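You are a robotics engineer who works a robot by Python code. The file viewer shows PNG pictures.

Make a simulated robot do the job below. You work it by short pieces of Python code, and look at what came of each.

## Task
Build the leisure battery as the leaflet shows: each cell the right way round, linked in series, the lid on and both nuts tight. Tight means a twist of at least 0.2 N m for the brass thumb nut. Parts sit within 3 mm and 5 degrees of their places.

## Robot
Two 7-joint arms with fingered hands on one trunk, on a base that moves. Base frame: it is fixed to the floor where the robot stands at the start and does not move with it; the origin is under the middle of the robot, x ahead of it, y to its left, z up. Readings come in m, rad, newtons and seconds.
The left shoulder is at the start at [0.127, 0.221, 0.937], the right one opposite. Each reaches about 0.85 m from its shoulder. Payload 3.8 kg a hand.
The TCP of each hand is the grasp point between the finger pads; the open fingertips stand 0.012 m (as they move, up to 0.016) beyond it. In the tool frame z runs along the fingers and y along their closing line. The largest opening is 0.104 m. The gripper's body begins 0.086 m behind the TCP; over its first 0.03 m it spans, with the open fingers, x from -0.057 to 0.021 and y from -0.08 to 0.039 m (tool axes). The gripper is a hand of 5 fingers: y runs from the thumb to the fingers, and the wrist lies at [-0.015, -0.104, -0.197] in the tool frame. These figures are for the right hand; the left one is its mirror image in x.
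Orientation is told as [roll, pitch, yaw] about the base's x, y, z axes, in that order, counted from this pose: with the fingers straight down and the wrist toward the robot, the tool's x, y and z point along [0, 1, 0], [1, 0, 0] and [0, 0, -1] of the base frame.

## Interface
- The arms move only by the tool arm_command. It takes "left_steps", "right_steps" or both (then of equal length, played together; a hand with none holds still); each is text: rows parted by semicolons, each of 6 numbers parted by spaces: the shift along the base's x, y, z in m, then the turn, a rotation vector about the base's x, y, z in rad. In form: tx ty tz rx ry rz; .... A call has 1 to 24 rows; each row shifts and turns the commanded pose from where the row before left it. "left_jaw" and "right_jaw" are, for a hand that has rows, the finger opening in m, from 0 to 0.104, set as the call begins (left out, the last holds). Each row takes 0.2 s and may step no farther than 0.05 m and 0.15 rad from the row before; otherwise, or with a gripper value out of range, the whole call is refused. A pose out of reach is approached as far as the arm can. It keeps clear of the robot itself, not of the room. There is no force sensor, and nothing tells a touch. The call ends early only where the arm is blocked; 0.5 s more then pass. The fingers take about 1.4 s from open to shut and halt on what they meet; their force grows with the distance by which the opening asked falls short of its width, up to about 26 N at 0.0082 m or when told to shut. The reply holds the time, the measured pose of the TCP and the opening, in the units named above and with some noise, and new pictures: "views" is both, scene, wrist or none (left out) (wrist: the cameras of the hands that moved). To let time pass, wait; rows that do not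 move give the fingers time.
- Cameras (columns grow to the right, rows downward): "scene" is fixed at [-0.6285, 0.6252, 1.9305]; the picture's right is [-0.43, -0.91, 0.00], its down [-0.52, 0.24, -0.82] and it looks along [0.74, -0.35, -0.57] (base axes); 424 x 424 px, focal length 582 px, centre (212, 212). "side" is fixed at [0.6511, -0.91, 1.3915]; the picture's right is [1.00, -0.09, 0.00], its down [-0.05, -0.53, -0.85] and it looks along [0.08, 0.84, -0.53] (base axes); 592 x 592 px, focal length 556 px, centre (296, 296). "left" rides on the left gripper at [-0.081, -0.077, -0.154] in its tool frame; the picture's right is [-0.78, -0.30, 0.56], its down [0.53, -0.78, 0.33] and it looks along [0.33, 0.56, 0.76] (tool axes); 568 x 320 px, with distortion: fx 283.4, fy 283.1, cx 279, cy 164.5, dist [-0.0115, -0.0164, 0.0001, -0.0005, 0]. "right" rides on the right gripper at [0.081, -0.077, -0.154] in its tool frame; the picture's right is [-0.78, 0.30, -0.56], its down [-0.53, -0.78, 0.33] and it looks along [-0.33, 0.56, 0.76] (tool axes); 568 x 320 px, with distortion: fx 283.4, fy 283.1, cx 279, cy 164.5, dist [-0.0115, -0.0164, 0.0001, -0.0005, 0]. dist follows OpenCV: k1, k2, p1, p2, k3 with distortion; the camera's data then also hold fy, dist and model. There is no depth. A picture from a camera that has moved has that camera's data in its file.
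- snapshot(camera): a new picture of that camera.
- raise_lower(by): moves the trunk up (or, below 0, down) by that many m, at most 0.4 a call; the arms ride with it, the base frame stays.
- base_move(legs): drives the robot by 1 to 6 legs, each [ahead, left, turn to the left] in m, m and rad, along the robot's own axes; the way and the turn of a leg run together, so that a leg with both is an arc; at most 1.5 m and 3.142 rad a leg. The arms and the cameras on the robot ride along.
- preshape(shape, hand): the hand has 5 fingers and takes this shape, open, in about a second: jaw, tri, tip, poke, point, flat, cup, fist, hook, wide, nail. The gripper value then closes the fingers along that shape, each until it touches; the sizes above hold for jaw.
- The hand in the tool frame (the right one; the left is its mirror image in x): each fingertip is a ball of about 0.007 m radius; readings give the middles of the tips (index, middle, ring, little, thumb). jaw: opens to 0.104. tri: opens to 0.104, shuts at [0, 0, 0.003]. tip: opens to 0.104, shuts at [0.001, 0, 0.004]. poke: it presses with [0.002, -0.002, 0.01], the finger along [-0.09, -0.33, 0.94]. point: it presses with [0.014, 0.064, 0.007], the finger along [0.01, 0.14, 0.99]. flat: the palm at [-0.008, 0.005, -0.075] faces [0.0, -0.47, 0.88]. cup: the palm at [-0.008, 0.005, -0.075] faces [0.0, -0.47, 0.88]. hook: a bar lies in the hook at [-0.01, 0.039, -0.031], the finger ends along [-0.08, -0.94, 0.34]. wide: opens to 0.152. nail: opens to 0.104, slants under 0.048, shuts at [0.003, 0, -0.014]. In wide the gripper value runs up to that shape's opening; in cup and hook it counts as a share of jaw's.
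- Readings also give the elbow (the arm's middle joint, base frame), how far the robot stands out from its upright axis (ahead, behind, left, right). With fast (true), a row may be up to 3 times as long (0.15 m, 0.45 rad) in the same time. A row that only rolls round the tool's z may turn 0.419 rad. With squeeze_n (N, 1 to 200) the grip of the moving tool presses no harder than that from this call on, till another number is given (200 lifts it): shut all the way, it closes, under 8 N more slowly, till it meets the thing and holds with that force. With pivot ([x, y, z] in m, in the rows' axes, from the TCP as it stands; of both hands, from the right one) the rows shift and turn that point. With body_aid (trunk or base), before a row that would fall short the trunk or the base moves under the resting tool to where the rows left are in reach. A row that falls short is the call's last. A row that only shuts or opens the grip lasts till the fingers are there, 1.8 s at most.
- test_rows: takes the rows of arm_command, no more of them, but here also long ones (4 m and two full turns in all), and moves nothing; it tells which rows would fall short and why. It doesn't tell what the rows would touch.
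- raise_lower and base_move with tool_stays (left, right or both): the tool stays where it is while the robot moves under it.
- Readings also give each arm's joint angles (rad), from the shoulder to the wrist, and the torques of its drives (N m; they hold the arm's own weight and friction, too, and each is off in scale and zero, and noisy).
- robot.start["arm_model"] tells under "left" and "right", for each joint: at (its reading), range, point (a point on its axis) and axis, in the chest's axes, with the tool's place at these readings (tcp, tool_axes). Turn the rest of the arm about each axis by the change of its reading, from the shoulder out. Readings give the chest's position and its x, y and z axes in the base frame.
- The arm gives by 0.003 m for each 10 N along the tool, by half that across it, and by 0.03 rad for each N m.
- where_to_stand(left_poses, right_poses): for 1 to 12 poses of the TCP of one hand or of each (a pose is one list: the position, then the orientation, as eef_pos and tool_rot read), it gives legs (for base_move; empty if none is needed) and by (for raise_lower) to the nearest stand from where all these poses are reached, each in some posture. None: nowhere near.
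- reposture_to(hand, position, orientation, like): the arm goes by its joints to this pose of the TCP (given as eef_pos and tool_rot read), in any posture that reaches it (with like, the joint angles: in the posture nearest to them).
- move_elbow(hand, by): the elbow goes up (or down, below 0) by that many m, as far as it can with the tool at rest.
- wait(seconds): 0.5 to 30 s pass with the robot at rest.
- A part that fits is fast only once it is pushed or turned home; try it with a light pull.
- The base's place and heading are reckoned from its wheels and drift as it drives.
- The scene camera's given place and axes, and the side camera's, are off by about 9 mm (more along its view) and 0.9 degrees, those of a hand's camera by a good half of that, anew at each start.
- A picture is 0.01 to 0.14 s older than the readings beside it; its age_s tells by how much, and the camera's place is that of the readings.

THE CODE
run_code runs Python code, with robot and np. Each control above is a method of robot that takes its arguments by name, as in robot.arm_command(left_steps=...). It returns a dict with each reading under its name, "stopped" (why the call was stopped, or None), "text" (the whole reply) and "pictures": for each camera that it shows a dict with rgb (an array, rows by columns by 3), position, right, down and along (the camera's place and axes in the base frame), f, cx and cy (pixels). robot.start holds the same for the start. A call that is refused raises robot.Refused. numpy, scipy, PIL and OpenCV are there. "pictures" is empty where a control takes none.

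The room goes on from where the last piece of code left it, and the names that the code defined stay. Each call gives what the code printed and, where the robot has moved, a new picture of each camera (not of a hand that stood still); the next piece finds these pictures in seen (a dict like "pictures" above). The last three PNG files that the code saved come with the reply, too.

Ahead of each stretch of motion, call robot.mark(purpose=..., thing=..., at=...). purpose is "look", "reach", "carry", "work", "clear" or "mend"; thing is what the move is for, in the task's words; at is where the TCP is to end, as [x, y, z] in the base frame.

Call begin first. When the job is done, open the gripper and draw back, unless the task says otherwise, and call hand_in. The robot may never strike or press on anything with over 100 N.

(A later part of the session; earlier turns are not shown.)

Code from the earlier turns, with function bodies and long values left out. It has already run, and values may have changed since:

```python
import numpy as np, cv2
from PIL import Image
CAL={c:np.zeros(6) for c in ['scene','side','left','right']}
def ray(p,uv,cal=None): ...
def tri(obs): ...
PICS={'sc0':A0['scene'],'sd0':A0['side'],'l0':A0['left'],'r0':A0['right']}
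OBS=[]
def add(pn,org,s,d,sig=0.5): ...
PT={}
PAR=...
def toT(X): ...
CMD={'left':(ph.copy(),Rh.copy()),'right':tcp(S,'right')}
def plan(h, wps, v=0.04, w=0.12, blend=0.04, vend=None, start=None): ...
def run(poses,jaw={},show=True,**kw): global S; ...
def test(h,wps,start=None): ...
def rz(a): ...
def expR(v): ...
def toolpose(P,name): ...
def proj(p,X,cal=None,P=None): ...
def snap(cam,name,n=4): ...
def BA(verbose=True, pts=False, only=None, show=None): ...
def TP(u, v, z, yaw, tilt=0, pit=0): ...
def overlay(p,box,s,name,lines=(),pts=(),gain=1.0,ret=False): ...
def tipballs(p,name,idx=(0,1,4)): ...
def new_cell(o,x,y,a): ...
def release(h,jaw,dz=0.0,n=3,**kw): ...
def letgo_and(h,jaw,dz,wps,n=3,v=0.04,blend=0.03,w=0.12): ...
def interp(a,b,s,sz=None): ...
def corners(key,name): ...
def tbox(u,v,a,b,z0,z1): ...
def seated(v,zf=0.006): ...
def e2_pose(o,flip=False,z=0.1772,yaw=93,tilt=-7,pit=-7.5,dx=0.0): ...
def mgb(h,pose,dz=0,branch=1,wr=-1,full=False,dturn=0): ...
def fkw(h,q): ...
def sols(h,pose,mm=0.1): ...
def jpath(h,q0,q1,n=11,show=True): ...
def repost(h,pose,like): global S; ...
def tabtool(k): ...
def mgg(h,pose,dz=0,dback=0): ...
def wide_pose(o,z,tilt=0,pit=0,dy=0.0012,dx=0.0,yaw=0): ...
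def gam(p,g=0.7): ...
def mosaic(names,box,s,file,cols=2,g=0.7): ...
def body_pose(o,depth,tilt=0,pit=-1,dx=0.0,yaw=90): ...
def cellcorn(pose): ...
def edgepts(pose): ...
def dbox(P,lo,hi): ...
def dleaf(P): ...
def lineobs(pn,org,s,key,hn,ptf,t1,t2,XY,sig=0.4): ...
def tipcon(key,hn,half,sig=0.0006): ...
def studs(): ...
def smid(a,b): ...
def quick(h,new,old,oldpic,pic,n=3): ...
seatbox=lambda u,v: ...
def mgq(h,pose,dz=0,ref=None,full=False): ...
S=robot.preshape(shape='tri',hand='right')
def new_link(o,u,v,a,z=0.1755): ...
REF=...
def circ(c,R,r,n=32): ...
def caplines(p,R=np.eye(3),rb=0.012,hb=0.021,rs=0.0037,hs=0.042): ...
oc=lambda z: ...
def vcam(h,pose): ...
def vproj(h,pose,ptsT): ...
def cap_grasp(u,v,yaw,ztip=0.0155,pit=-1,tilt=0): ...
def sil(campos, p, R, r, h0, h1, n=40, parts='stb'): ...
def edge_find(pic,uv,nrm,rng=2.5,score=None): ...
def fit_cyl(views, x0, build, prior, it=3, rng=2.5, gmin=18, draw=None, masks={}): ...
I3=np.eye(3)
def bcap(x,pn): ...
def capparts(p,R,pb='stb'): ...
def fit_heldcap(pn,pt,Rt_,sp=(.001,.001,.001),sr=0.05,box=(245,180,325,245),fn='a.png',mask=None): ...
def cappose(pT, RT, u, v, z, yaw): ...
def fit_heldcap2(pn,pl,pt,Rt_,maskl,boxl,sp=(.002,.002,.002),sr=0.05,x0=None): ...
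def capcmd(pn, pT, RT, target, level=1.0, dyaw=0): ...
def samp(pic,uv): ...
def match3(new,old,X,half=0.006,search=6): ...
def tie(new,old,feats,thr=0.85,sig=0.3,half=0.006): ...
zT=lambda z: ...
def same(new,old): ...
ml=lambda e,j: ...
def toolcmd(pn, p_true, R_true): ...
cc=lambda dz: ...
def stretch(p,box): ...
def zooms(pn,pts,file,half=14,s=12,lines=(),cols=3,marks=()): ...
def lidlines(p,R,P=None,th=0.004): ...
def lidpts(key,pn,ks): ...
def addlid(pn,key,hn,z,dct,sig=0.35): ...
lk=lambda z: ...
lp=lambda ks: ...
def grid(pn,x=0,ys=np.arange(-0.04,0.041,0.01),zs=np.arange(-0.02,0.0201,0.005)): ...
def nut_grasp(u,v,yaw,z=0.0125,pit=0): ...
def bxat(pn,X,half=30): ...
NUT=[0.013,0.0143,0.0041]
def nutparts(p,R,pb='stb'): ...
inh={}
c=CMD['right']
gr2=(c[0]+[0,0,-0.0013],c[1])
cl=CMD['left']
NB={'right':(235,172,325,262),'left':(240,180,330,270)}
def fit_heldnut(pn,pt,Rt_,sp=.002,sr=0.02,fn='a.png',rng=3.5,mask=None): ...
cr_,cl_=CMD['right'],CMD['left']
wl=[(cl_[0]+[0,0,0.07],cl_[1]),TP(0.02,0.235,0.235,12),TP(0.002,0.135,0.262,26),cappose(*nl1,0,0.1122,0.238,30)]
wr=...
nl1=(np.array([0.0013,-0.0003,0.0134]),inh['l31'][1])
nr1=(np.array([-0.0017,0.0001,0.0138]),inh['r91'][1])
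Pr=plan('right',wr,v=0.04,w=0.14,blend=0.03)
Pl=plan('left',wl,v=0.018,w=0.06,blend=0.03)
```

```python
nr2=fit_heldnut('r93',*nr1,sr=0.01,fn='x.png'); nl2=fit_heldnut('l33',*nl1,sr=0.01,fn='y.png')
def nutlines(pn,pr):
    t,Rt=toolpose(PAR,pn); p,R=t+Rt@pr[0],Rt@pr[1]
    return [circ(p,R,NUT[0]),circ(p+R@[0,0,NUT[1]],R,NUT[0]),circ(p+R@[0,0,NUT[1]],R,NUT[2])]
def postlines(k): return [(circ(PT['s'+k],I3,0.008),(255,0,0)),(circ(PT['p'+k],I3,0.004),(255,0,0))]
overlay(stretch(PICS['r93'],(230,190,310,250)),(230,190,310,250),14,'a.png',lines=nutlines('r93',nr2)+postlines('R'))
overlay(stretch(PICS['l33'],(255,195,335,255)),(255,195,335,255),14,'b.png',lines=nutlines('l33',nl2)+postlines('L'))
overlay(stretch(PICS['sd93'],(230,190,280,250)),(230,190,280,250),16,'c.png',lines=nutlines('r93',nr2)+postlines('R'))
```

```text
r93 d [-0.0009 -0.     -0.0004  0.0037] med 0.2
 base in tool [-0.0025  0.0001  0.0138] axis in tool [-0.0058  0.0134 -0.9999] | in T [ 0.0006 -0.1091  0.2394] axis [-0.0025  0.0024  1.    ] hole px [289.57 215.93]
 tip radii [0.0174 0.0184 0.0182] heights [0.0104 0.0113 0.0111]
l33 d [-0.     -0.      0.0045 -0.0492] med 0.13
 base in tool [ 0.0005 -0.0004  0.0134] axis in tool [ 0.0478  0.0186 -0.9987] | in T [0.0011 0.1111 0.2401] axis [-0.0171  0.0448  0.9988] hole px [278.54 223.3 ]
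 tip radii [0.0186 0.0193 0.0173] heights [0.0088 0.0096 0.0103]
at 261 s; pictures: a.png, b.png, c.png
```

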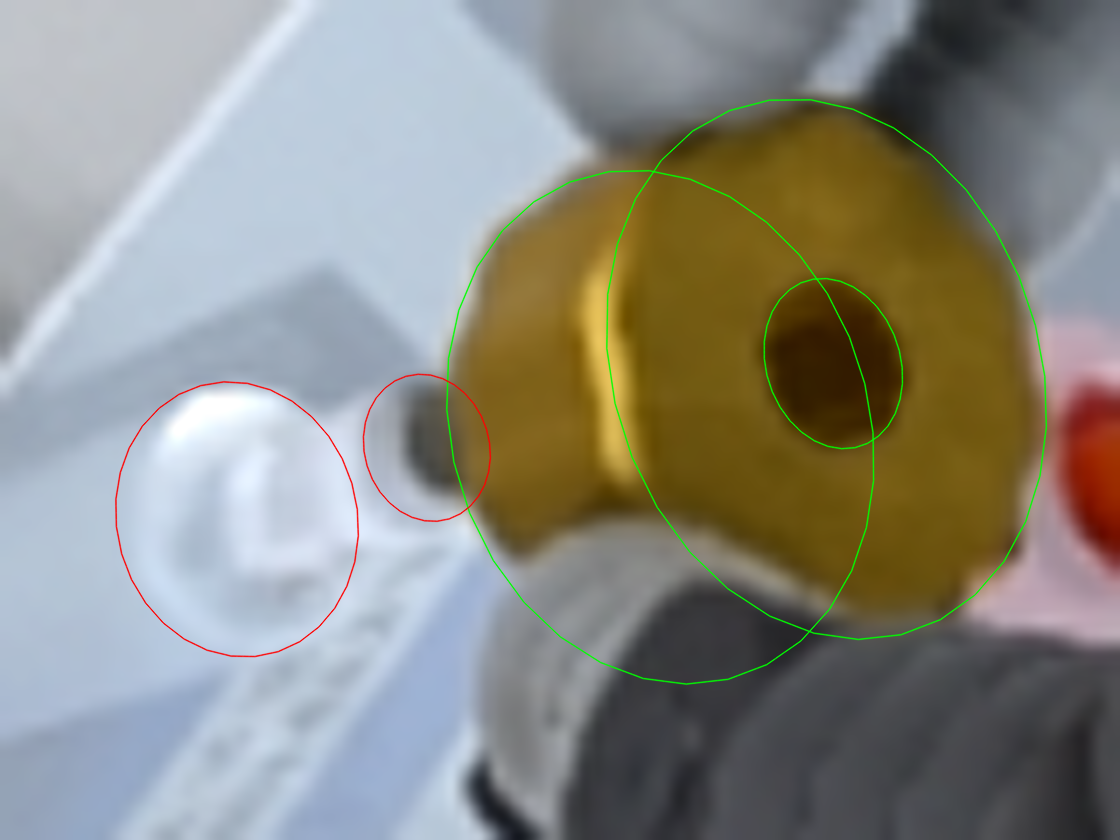

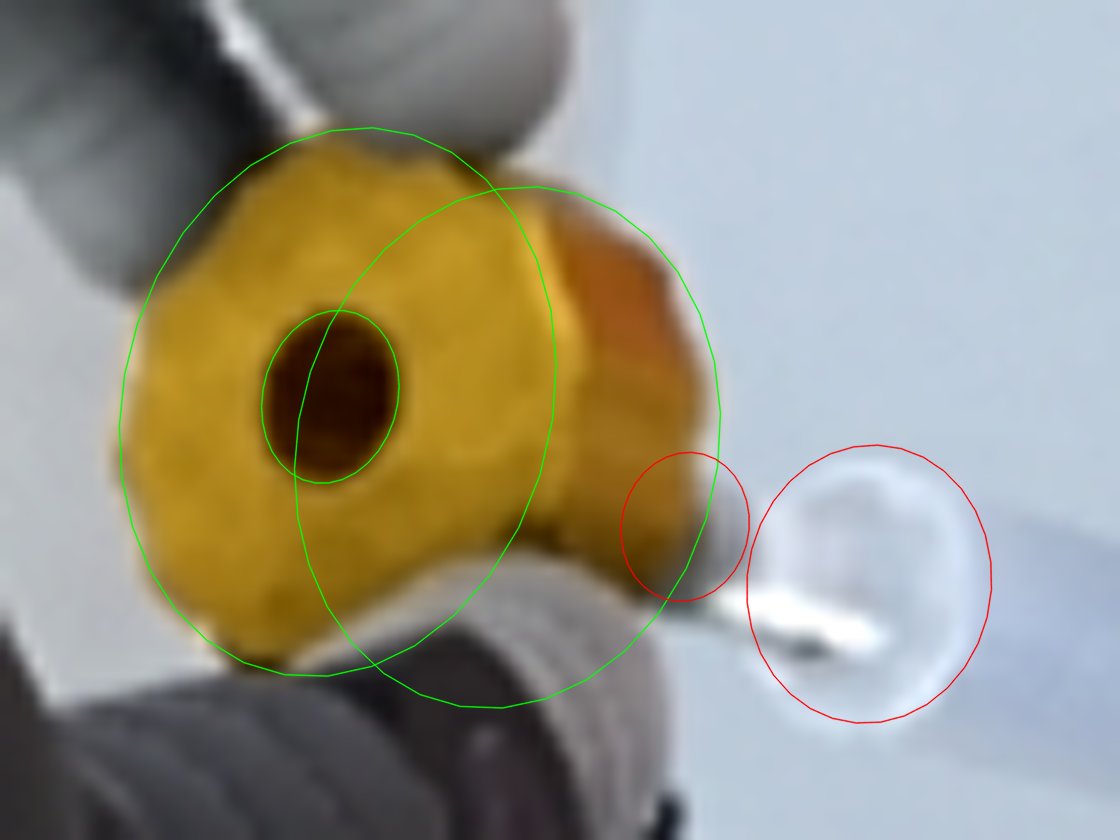

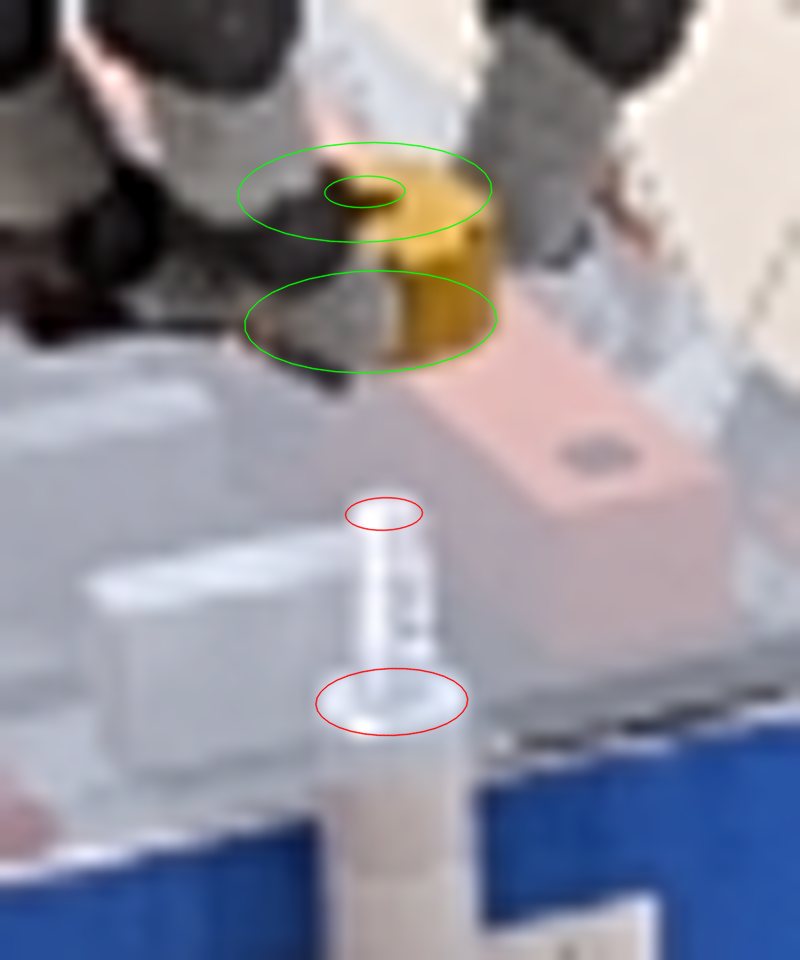

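```python
add('r93',(230,190),14,{'sR':(243,513)},0.25); add('r93',(120,130),4,{'bFR':(357,303),'bBR':(28,664),'P2b':(551,731)},0.7)
add('l33',(255,195),14,{'sL':(857,597)},0.25); add('l33',(220,130),4,{'P1a':(615,208),'P1b':(871,203)},0.7)
BA(only=['r93','l33'],show=['zzz'])
def holepose(pn,px,zb,RT):
    # nut in the tool frame from the hole's pixel, its base zb along the tool
    t,Rt=toolpose(PAR,pn); o,dv=ray(PICS[pn],np.array(px,float)); o=Rt.T@(o-t); dv=Rt.T@dv
    top=o+dv*((zb-NUT[1])-o[2])/dv[2]; return top-RT@[0,0,NUT[1]],RT
nr2=holepose('r93',(289.57,215.93),0.0138,nr1[1]); nl2=holepose('l33',(278.54,223.3),0.0134,nl1[1]); print(nr2[0],nl2[0])
def nutworld(pn,pr):
    t,Rt=toolpose(PAR,pn); return t+Rt@pr[0]
print(toT(nutworld('r93',nr2)),toT(nutworld('l33',nl2)))
Tr=[capcmd('r93',*nr2,PT['pR']+[0,0,z]) for z in(0.011,0.0045)]; Tl=[capcmd('l33',*nl2,PT['pL']+[0,0,z]) for z in(0.011,0.0045)]
test('right',Tr); test('left',Tl)
run({'right':plan('right',Tr,v=0.007,blend=0.003),'left':plan('left',Tl,v=0.007,blend=0.003)})
snap('right','r94',5); snap('left','l34',5); snap('side','sd94',4)
a=fit_heldnut('r94',*nr2,sr=0.003,fn='x.png'); b=fit_heldnut('l34',*nl2,sr=0.003,fn='y.png')
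overlay(stretch(PICS['r94'],(230,190,310,250)),(230,190,310,250),14,'a.png',lines=nutlines('r94',nr2)+postlines('R'))
overlay(stretch(PICS['l34'],(255,195,335,255)),(255,195,335,255),14,'b.png',lines=nutlines('l34',nl2)+postlines('L'))
overlay(stretch(PICS['sd94'],(230,190,280,250)),(230,190,280,250),16,'c.png',lines=nutlines('r94',nr2)+postlines('R'))
```

```text
rms 0.40737027412424576
[-0.0026  0.0001  0.0138] [ 0.0012 -0.0003  0.0134]
[ 0.0008 -0.109   0.2391] [0.0016 0.1113 0.2398]
every row is in reach
right fingertips at the last pose, as now bent (base frame): [[0.646, -0.078, 1.015], [0.631, -0.065, 1.016], [0.641, -0.04, 1.085], [0.634, -0.03, 1.089], [0.666, -0.052, 1.016]]
every row is in reach
left fingertips at the last pose, as now bent (base frame): [[0.583, 0.156, 1.013], [0.57, 0.168, 1.013], [0.542, 0.16, 1.082], [0.532, 0.166, 1.087], [0.555, 0.134, 1.014]]
right t 262.6 err mm [-0.3  2.   0.9] rot [ 0.004 -0.004  0.002] w 0.0192 q [1.923, 0.792, -1.887, 1.669, 2.194, -1.922, -2.37] elb [0.6326, -0.2991, 1.2545] tq [13.98, -0.79, 9.85, -1.5, 0.81, -0.56, 0.0]
left t 262.6 err mm [ 0.7  2.5 -1.1] rot [-0.004  0.005  0.003] w 0.0192 q [1.751, 0.428, -1.627, 2.065, 1.037, -1.784, 1.957] elb [0.3127, 0.3543, 1.2282] tq [20.12, 0.71, 5.39, -0.02, -0.78, -0.17, -0.06]
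r94 d [-0.0002  0.0001 -0.0001  0.0007] med 0.2
 base in tool [-0.0027  0.0001  0.0138] axis in tool [-0.0027  0.0138 -0.9999] | in T [-0.0011 -0.1127  0.2255] axis [-0.0027 -0.0006  1.    ] hole px [289.81 215.98]
 tip radii [0.0175 0.0176 0.0182] heights [0.0104 0.0101 0.011 ]
l34 d [ 0.0006  0.0004  0.0002 -0.0015] med 0.21
 base in tool [0.0018 0.0001 0.0134] axis in tool [ 0.0001  0.0143 -0.9999] | in T [-0.0007  0.115   0.2229] axis [0.0024 0.0026 1.    ] hole px [277.67 223.17]
 tip radii [0.0188 0.0193 0.0173] heights [0.0109 0.0093 0.0098]
at 263 s; pictures: scene, right, left, side, a.png, b.png, c.png
```

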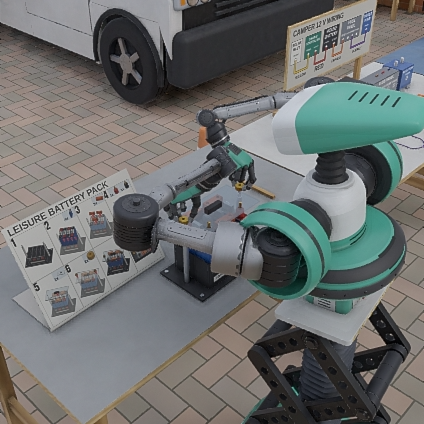

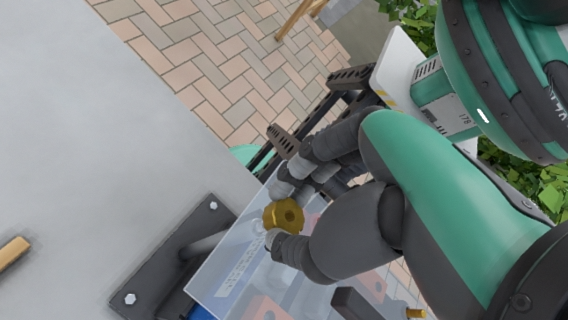

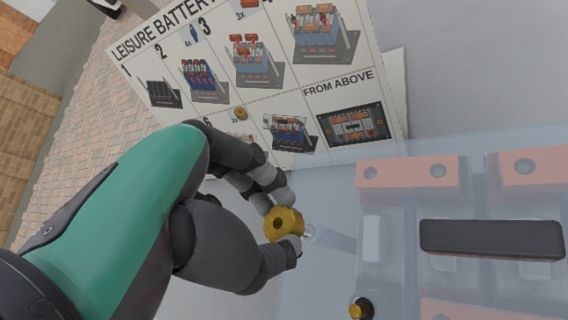

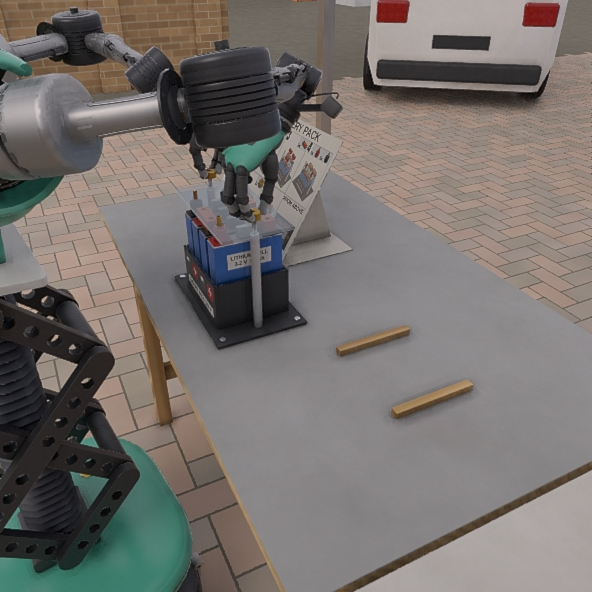

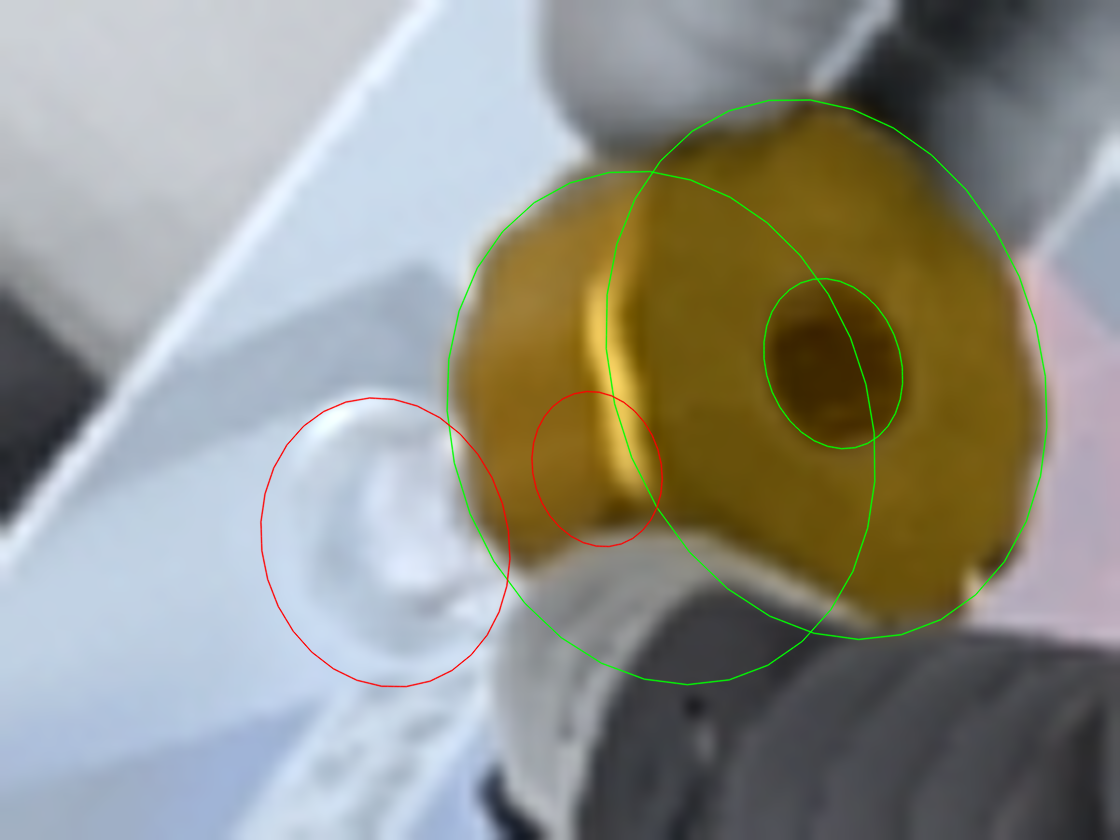

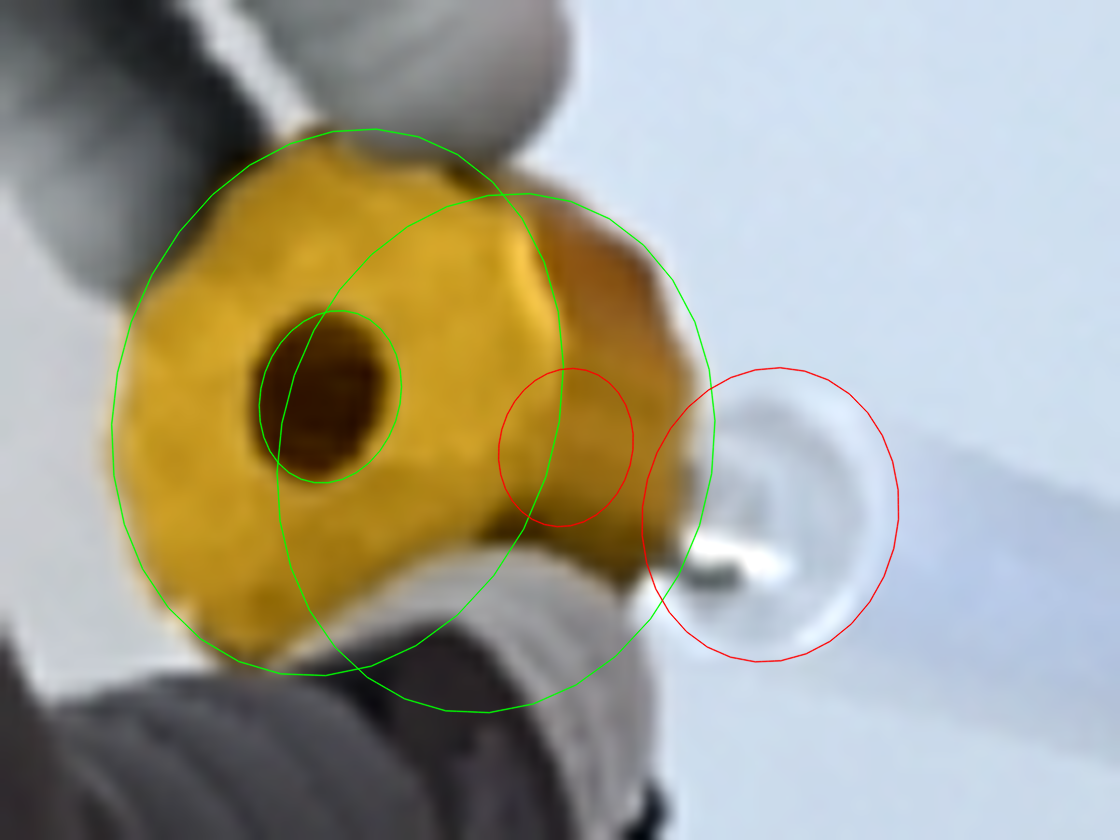

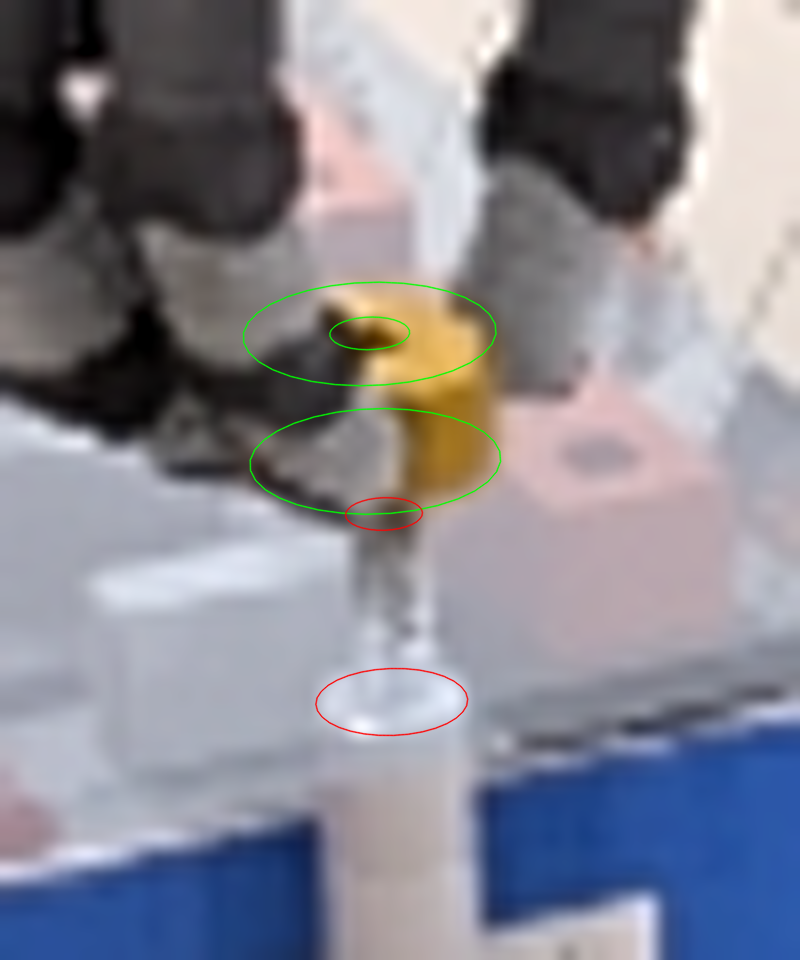

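```python
add('r94',(230,190),14,{'sR':(393,531)},0.25); add('l34',(255,195),14,{'sL':(762,517)},0.25)
Fr=[PT['bFR'],PT['bBR']]; Fl=[PT['P1a'],PT['P1b']]
for pn,old,Fs in(('r94','r93',Fr),('l34','l33',Fl)):
    for i,X in enumerate(Fs):
        o,c_=match3(pn,old,X,0.007); print(pn,o,c_); PT['g_%s_%d'%(pn,i)]=X; OBS.append((pn,'g_%s_%d'%(pn,i),proj(PICS[pn],X)+o,0.6))
BA(only=['r94','l34'],show=['zzz'])
nr3=holepose('r94',(289.81,215.98),0.0138,nr1[1]); nl3=holepose('l34',(277.67,223.17),0.0134,nl1[1])
print(toT(nutworld('r94',nr3)),toT(nutworld('l34',nl3)), S['left_fingertips'])
snap('scene','sc94',6)
overlay(stretch(PICS['sd94'],(190,155,235,205)),(190,155,235,205),18,'a.png',lines=nutlines('l34',nl3)+postlines('L'))
overlay(stretch(PICS['sc94'],(165,200,205,240)),(165,200,205,240),22,'b.png',lines=nutlines('l34',nl3)+postlines('L'))
overlay(stretch(PICS['sc94'],(220,168,260,208)),(220,168,260,208),22,'c.png',lines=nutlines('r94',nr3)+postlines('R'))
```

```text
r94 [-0.2  -0.55] 0.9916822551665746
r94 [-0.3 -0.8] 0.9927258370364983
l34 [-0.75  0.95] 0.9958162755522871
l34 [-0.95  1.1 ] 0.9950285850518394

rms 0.43457942645668146
[-0.0007 -0.1124  0.2252] [-0.0004  0.1145  0.2232] [[-0.0095, 0.0152, 0.0027], [0.0101, 0.0176, 0.0043], [0.0252, -0.0041, -0.0653], [0.0376, -0.0063, -0.0702], [0.0004, -0.017, 0.0034]]
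at 263 s; pictures: a.png, b.png, c.png
```

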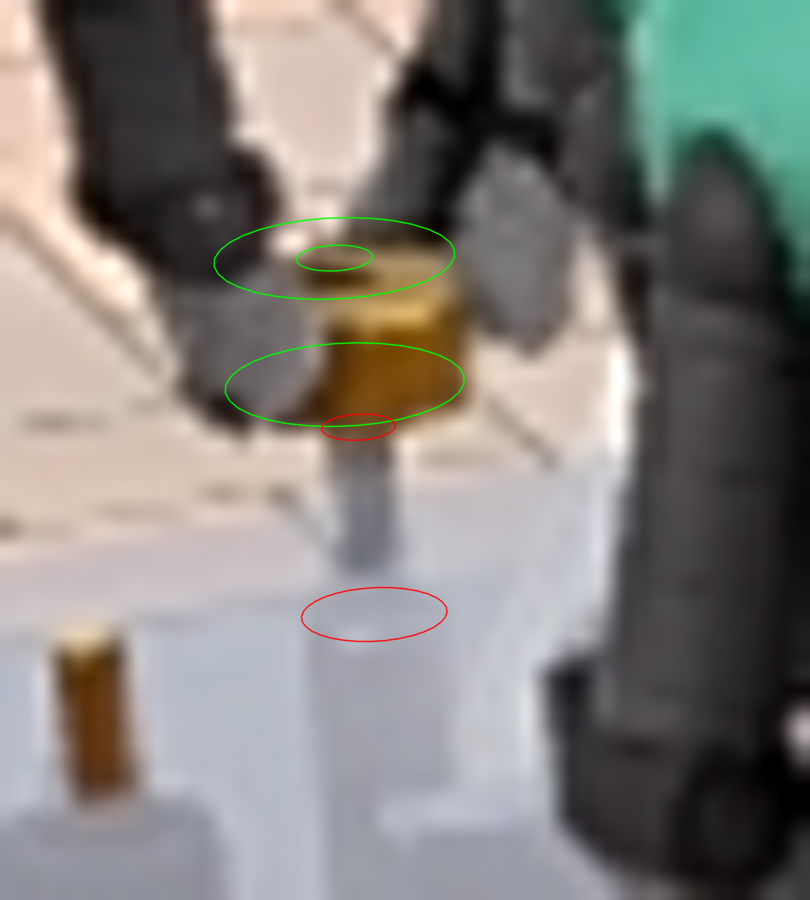

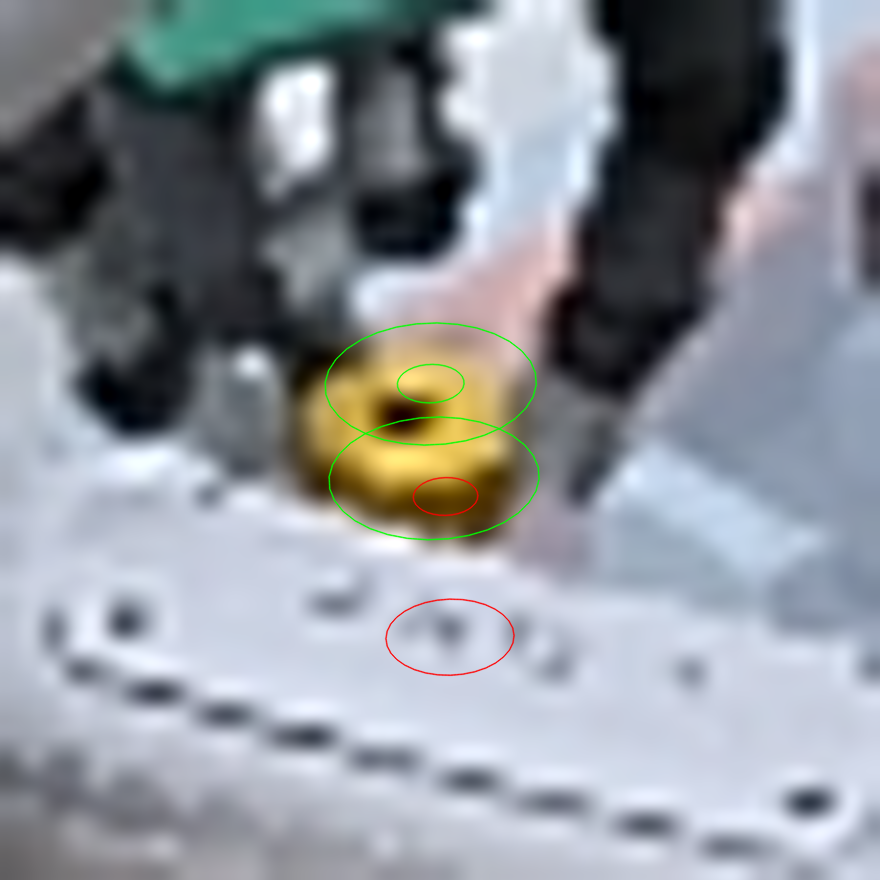

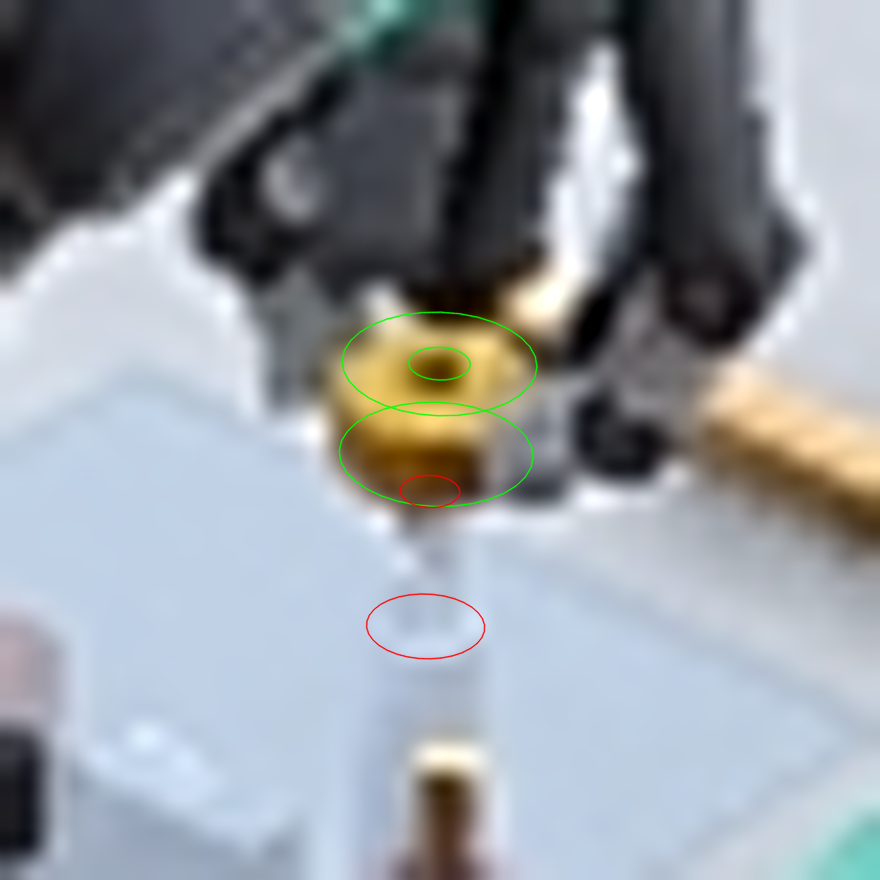

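```python
a=overlay(stretch(PICS['sc82'],(165,200,205,240)),(165,200,205,240),15,'x.png',lines=postlines('L'),ret=True)
b=overlay(stretch(PICS['sc93'],(165,200,205,240)),(165,200,205,240),15,'x.png',lines=postlines('L')+nutlines('l33',nl2),ret=True)
c_=overlay(stretch(PICS['sd82'],(190,165,230,205)),(190,165,230,205),15,'x.png',lines=postlines('L'),ret=True)
d_=overlay(stretch(PICS['sd94'],(190,165,230,205)),(190,165,230,205),15,'x.png',lines=postlines('L'),ret=True)
Image.fromarray(np.vstack([np.hstack([a,b]),np.hstack([c_,d_])])).save('a.png')
print(S['left_joint torques'])
for pn in('l30','l31','l32','l33','l34'): print(pn,toT(toolpose(PAR,pn)[0]),[round(PAR.get(pn+'#%d'%i,0),4) for i in range(3)])
```

```text
[20.12, 0.71, 5.39, -0.02, -0.78, -0.17, -0.06]
l30 [0.0443 0.2975 0.0547] [0, 0, 0]
l31 [0.0424 0.2945 0.0137] [0, 0, 0]
l32 [0.0423 0.2945 0.0137] [0, 0, 0]
l33 [0.0024 0.1103 0.2532] [np.float64(0.0009), np.float64(-0.0001), np.float64(-0.0002)]
l34 [0.0003 0.1128 0.2366] [np.float64(0.0005), np.float64(-0.0004), np.float64(0.0003)]
at 263 s; pictures: a.png
```

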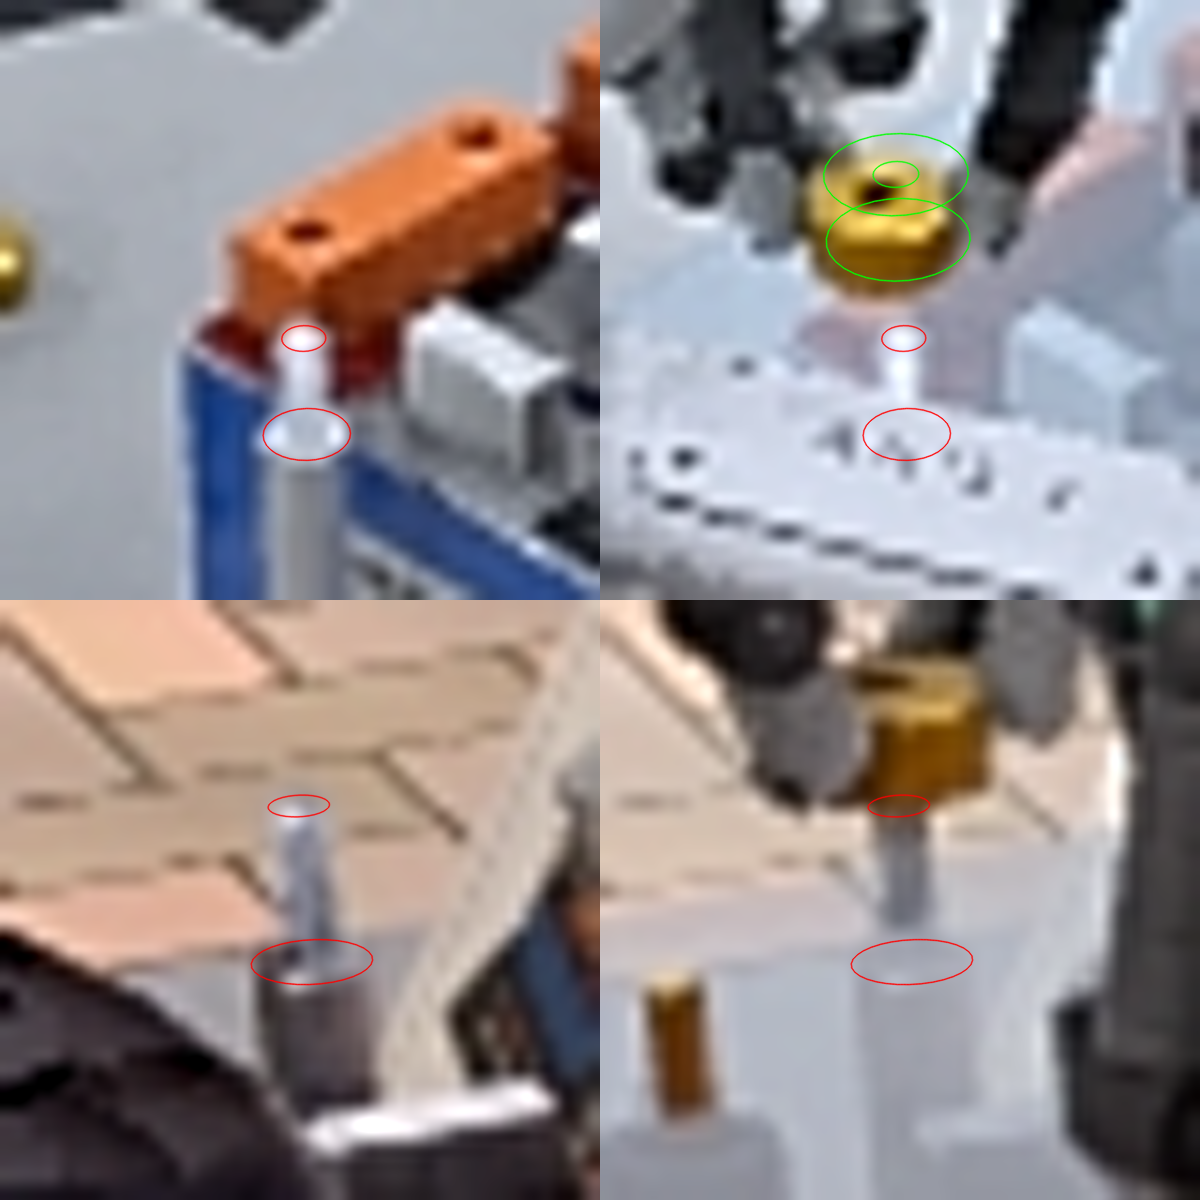

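```python
ob=[(PICS['l34'],np.array([277.67,223.17])),(PICS['sc94'],np.array([165,200])+np.array([402+3,415])/22),(PICS['sd94'],np.array([190,155])+np.array([343,275])/18)]
for pair in((0,1),(0,2),(1,2),(0,1,2)):
    X=tri([ob[i] for i in pair]); print(pair,toT(X)-[0,0,NUT[1]],[np.round(proj(o[0],X)-o[1],2).tolist() for o in ob])
obr=[(PICS['r94'],np.array([289.81,215.98])),(PICS['sc94'],np.array([220,168])+np.array([436,368])/22),(PICS['sd94'],np.array([230,190])+np.array([362,336])/16)]
X=tri(obr); print('right',toT(X)-[0,0,NUT[1]],[np.round(proj(o[0],X)-o[1],2).tolist() for o in obr])
overlay(stretch(PICS['sd94'],(185,150,235,200)),(185,150,235,200),18,'a.png',lines=tipballs(PICS['sd94'],'l34'))
overlay(stretch(PICS['sc94'],(165,200,205,240)),(165,200,205,240),22,'b.png',lines=tipballs(PICS['sc94'],'l34'))
overlay(stretch(PICS['l34'],(235,175,325,275)),(235,175,325,275),10,'c.png',lines=tipballs(PICS['l34'],'l34'))
print(CAL)
```

```text
(0, 1) [0.0006 0.1176 0.2194] [[-0.3, -0.58], [0.14, 0.08], [-0.36, 0.4]]
(0, 2) [0.0004 0.1161 0.2207] [[0.31, -0.63], [0.55, -0.53], [-0.24, -0.01]]
(1, 2) [0.0012 0.1177 0.2198] [[-0.72, -1.58], [-0.07, -0.1], [-0.1, 0.13]]
(0, 1, 2) [0.0008 0.1175 0.2197] [[-0.41, -1.01], [0.1, -0.07], [-0.24, 0.24]]
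right [-0.0011 -0.1119  0.2248] [[0.51, 0.3], [0.12, 0.04], [0.23, 0.04]]
{'scene': array([ 0.002 ,  0.    , -0.0002,  0.0013, -0.0031, -0.0029]), 'side': array([-0.0013, -0.0001, -0.0039, -0.0064, -0.0057, -0.0067]), 'left': array([-0.0013, -0.0047, -0.0023, -0.0037,  0.0012,  0.0069]), 'right': array([-0.0039,  0.0014, -0.002 ,  0.0002, -0.0022,  0.0049])}
at 263 s; pictures: a.png, b.png, c.png
```

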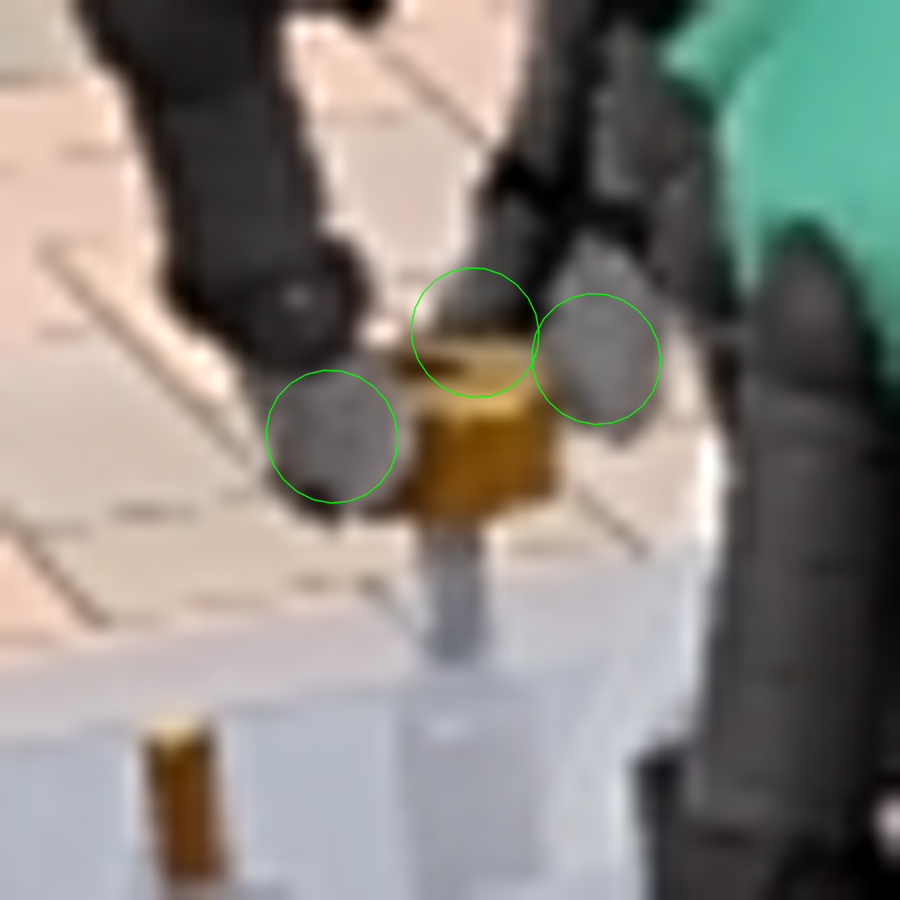

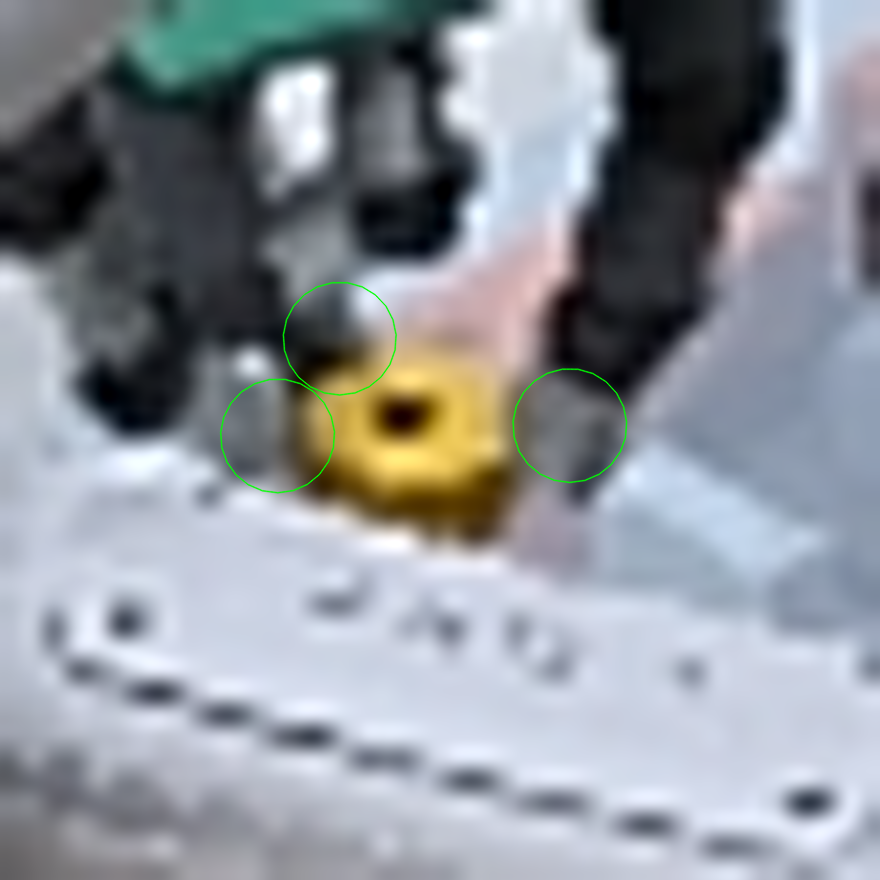

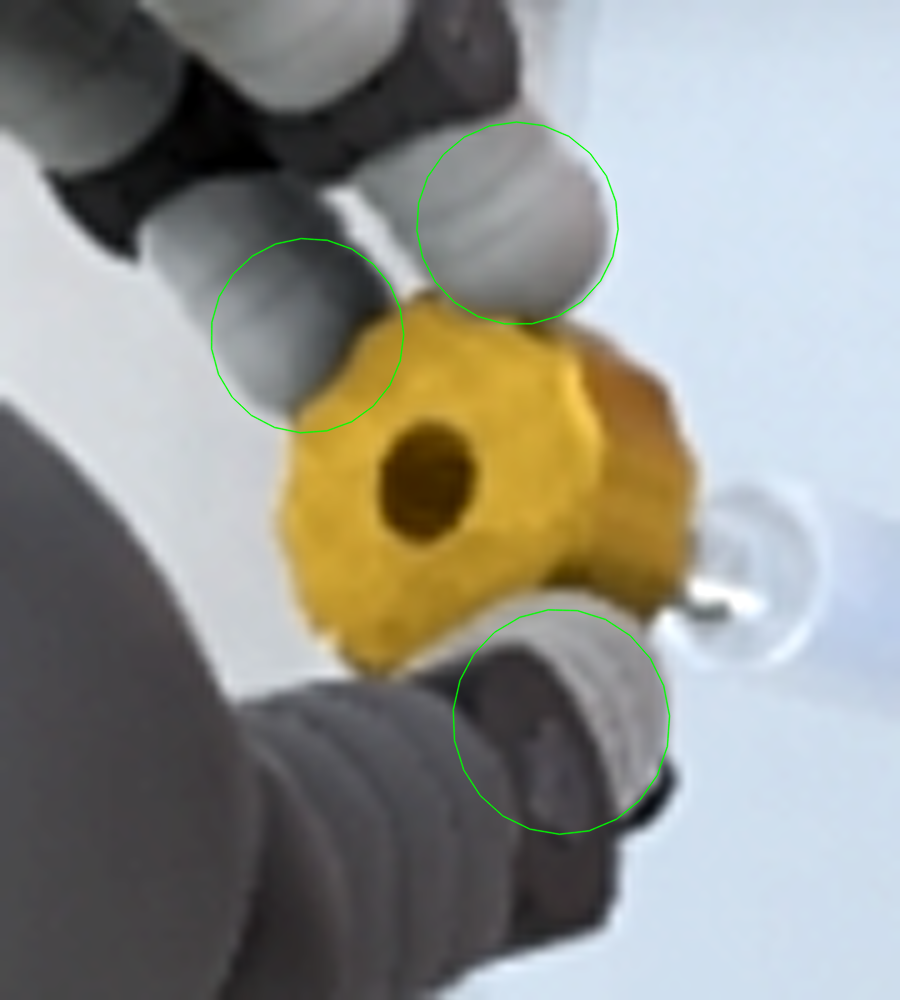

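```python
def intoolpose(pn,Xtop,RT):
    t,Rt=toolpose(PAR,pn); return Rt.T@(Xtop-t)-RT@[0,0,NUT[1]],RT
Xl=(tri(ob)*0.7+tri([ob[0],ob[2]])*0.3); nl4=intoolpose('l34',Xl,nl1[1]); nr4=intoolpose('r94',tri(obr),nr1[1]); print(nl4[0],nr4[0])
Tl=[capcmd('l34',*nl4,PT['pL']+rz(PAR['T_a'])@np.array(o)) for o in([0.0004,0.0035,0.0028],[0,0.001,0.003],[0,0,0.0025])]
Tr=[capcmd('r94',*nr4,PT['pR']+[0,0,z]) for z in(0.0045,0.0035,0.0025)]
run({'right':Tr,'left':Tl})
snap('right','r95',5); snap('left','l35',5); snap('side','sd95',6); snap('scene','sc95',8)
a=fit_heldnut('r95',*nr3,sr=0.003,fn='x.png'); b=fit_heldnut('l35',*nl3,sr=0.003,fn='y.png')
def quad(items,file,cols=2):
    ims=[overlay(stretch(PICS[pn],bx),bx,s,'x.png',lines=L,ret=True) for pn,bx,s,L in items]
    Image.fromarray(np.vstack([np.hstack(ims[i:i+cols]) for i in range(0,len(ims),cols)])).save(file)
def both(rn,ln,sd,sc,nr,nl,lines=True):
    LR=(nutlines(rn,nr) if lines else [])+postlines('R'); LL=(nutlines(ln,nl) if lines else [])+postlines('L')
    quad([(sd,(195,160,225,190),20,LL),(sd,(240,205,270,235),20,LR),(sc,(170,205,200,235),20,LL),(sc,(225,173,255,203),20,LR)],'a.png')
    quad([(ln,(255,195,325,255),9,LL),(rn,(240,190,310,250),9,LR)],'b.png')
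both('r95','l35','sd95','sc95',nr4,nl4)
print(toT(nutworld('r95',nr4)),toT(nutworld('l35',nl4)))
```

```text
[0.0035 0.0023 0.0167] [-0.0034  0.0003  0.0142]
right t 263.6 err mm [-0.5  1.1  0.5] rot [-0.001 -0.002  0.002] w 0.0192 q [1.913, 0.784, -1.888, 1.653, 2.189, -1.925, -2.377] elb [0.6335, -0.298, 1.2548] tq [14.28, -1.15, 9.4, -1.49, 0.84, -0.58, -0.02]
left t 263.6 err mm [ 0.4  0.3 -0.9] rot [-0.002 -0.003  0.002] w 0.0192 q [1.749, 0.408, -1.627, 2.063, 1.03, -1.794, 1.974] elb [0.3178, 0.3495, 1.2305] tq [19.98, 1.58, 5.7, -0.34, -0.8, -0.25, -0.07]
r95 d [0.0001 0.     0.0004 0.0001] med 0.21
 base in tool [-0.0026  0.0002  0.0138] axis in tool [-0.0022  0.0143 -0.9999] | in T [-0.0002 -0.1134  0.2217] axis [0.0034 0.0045 1.    ] hole px [289.68 215.84]
 tip radii [0.0173 0.0176 0.0183] heights [0.0105 0.0101 0.011 ]
l35 d [ 0.      0.0001  0.0001 -0.0012] med 0.3
 base in tool [0.0018 0.0002 0.0134] axis in tool [-0.0002  0.0141 -0.9999] | in T [-0.0019  0.1085  0.2239] axis [-0.0086  0.0019  1.    ] hole px [277.61 223.09]
 tip radii [0.0187 0.0192 0.0174] heights [0.0109 0.0093 0.0098]
[-0.0005 -0.1126  0.2213] [-0.0008  0.111   0.2207]
at 264 s; pictures: scene, right, left, side, y.png, a.png, b.png
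```

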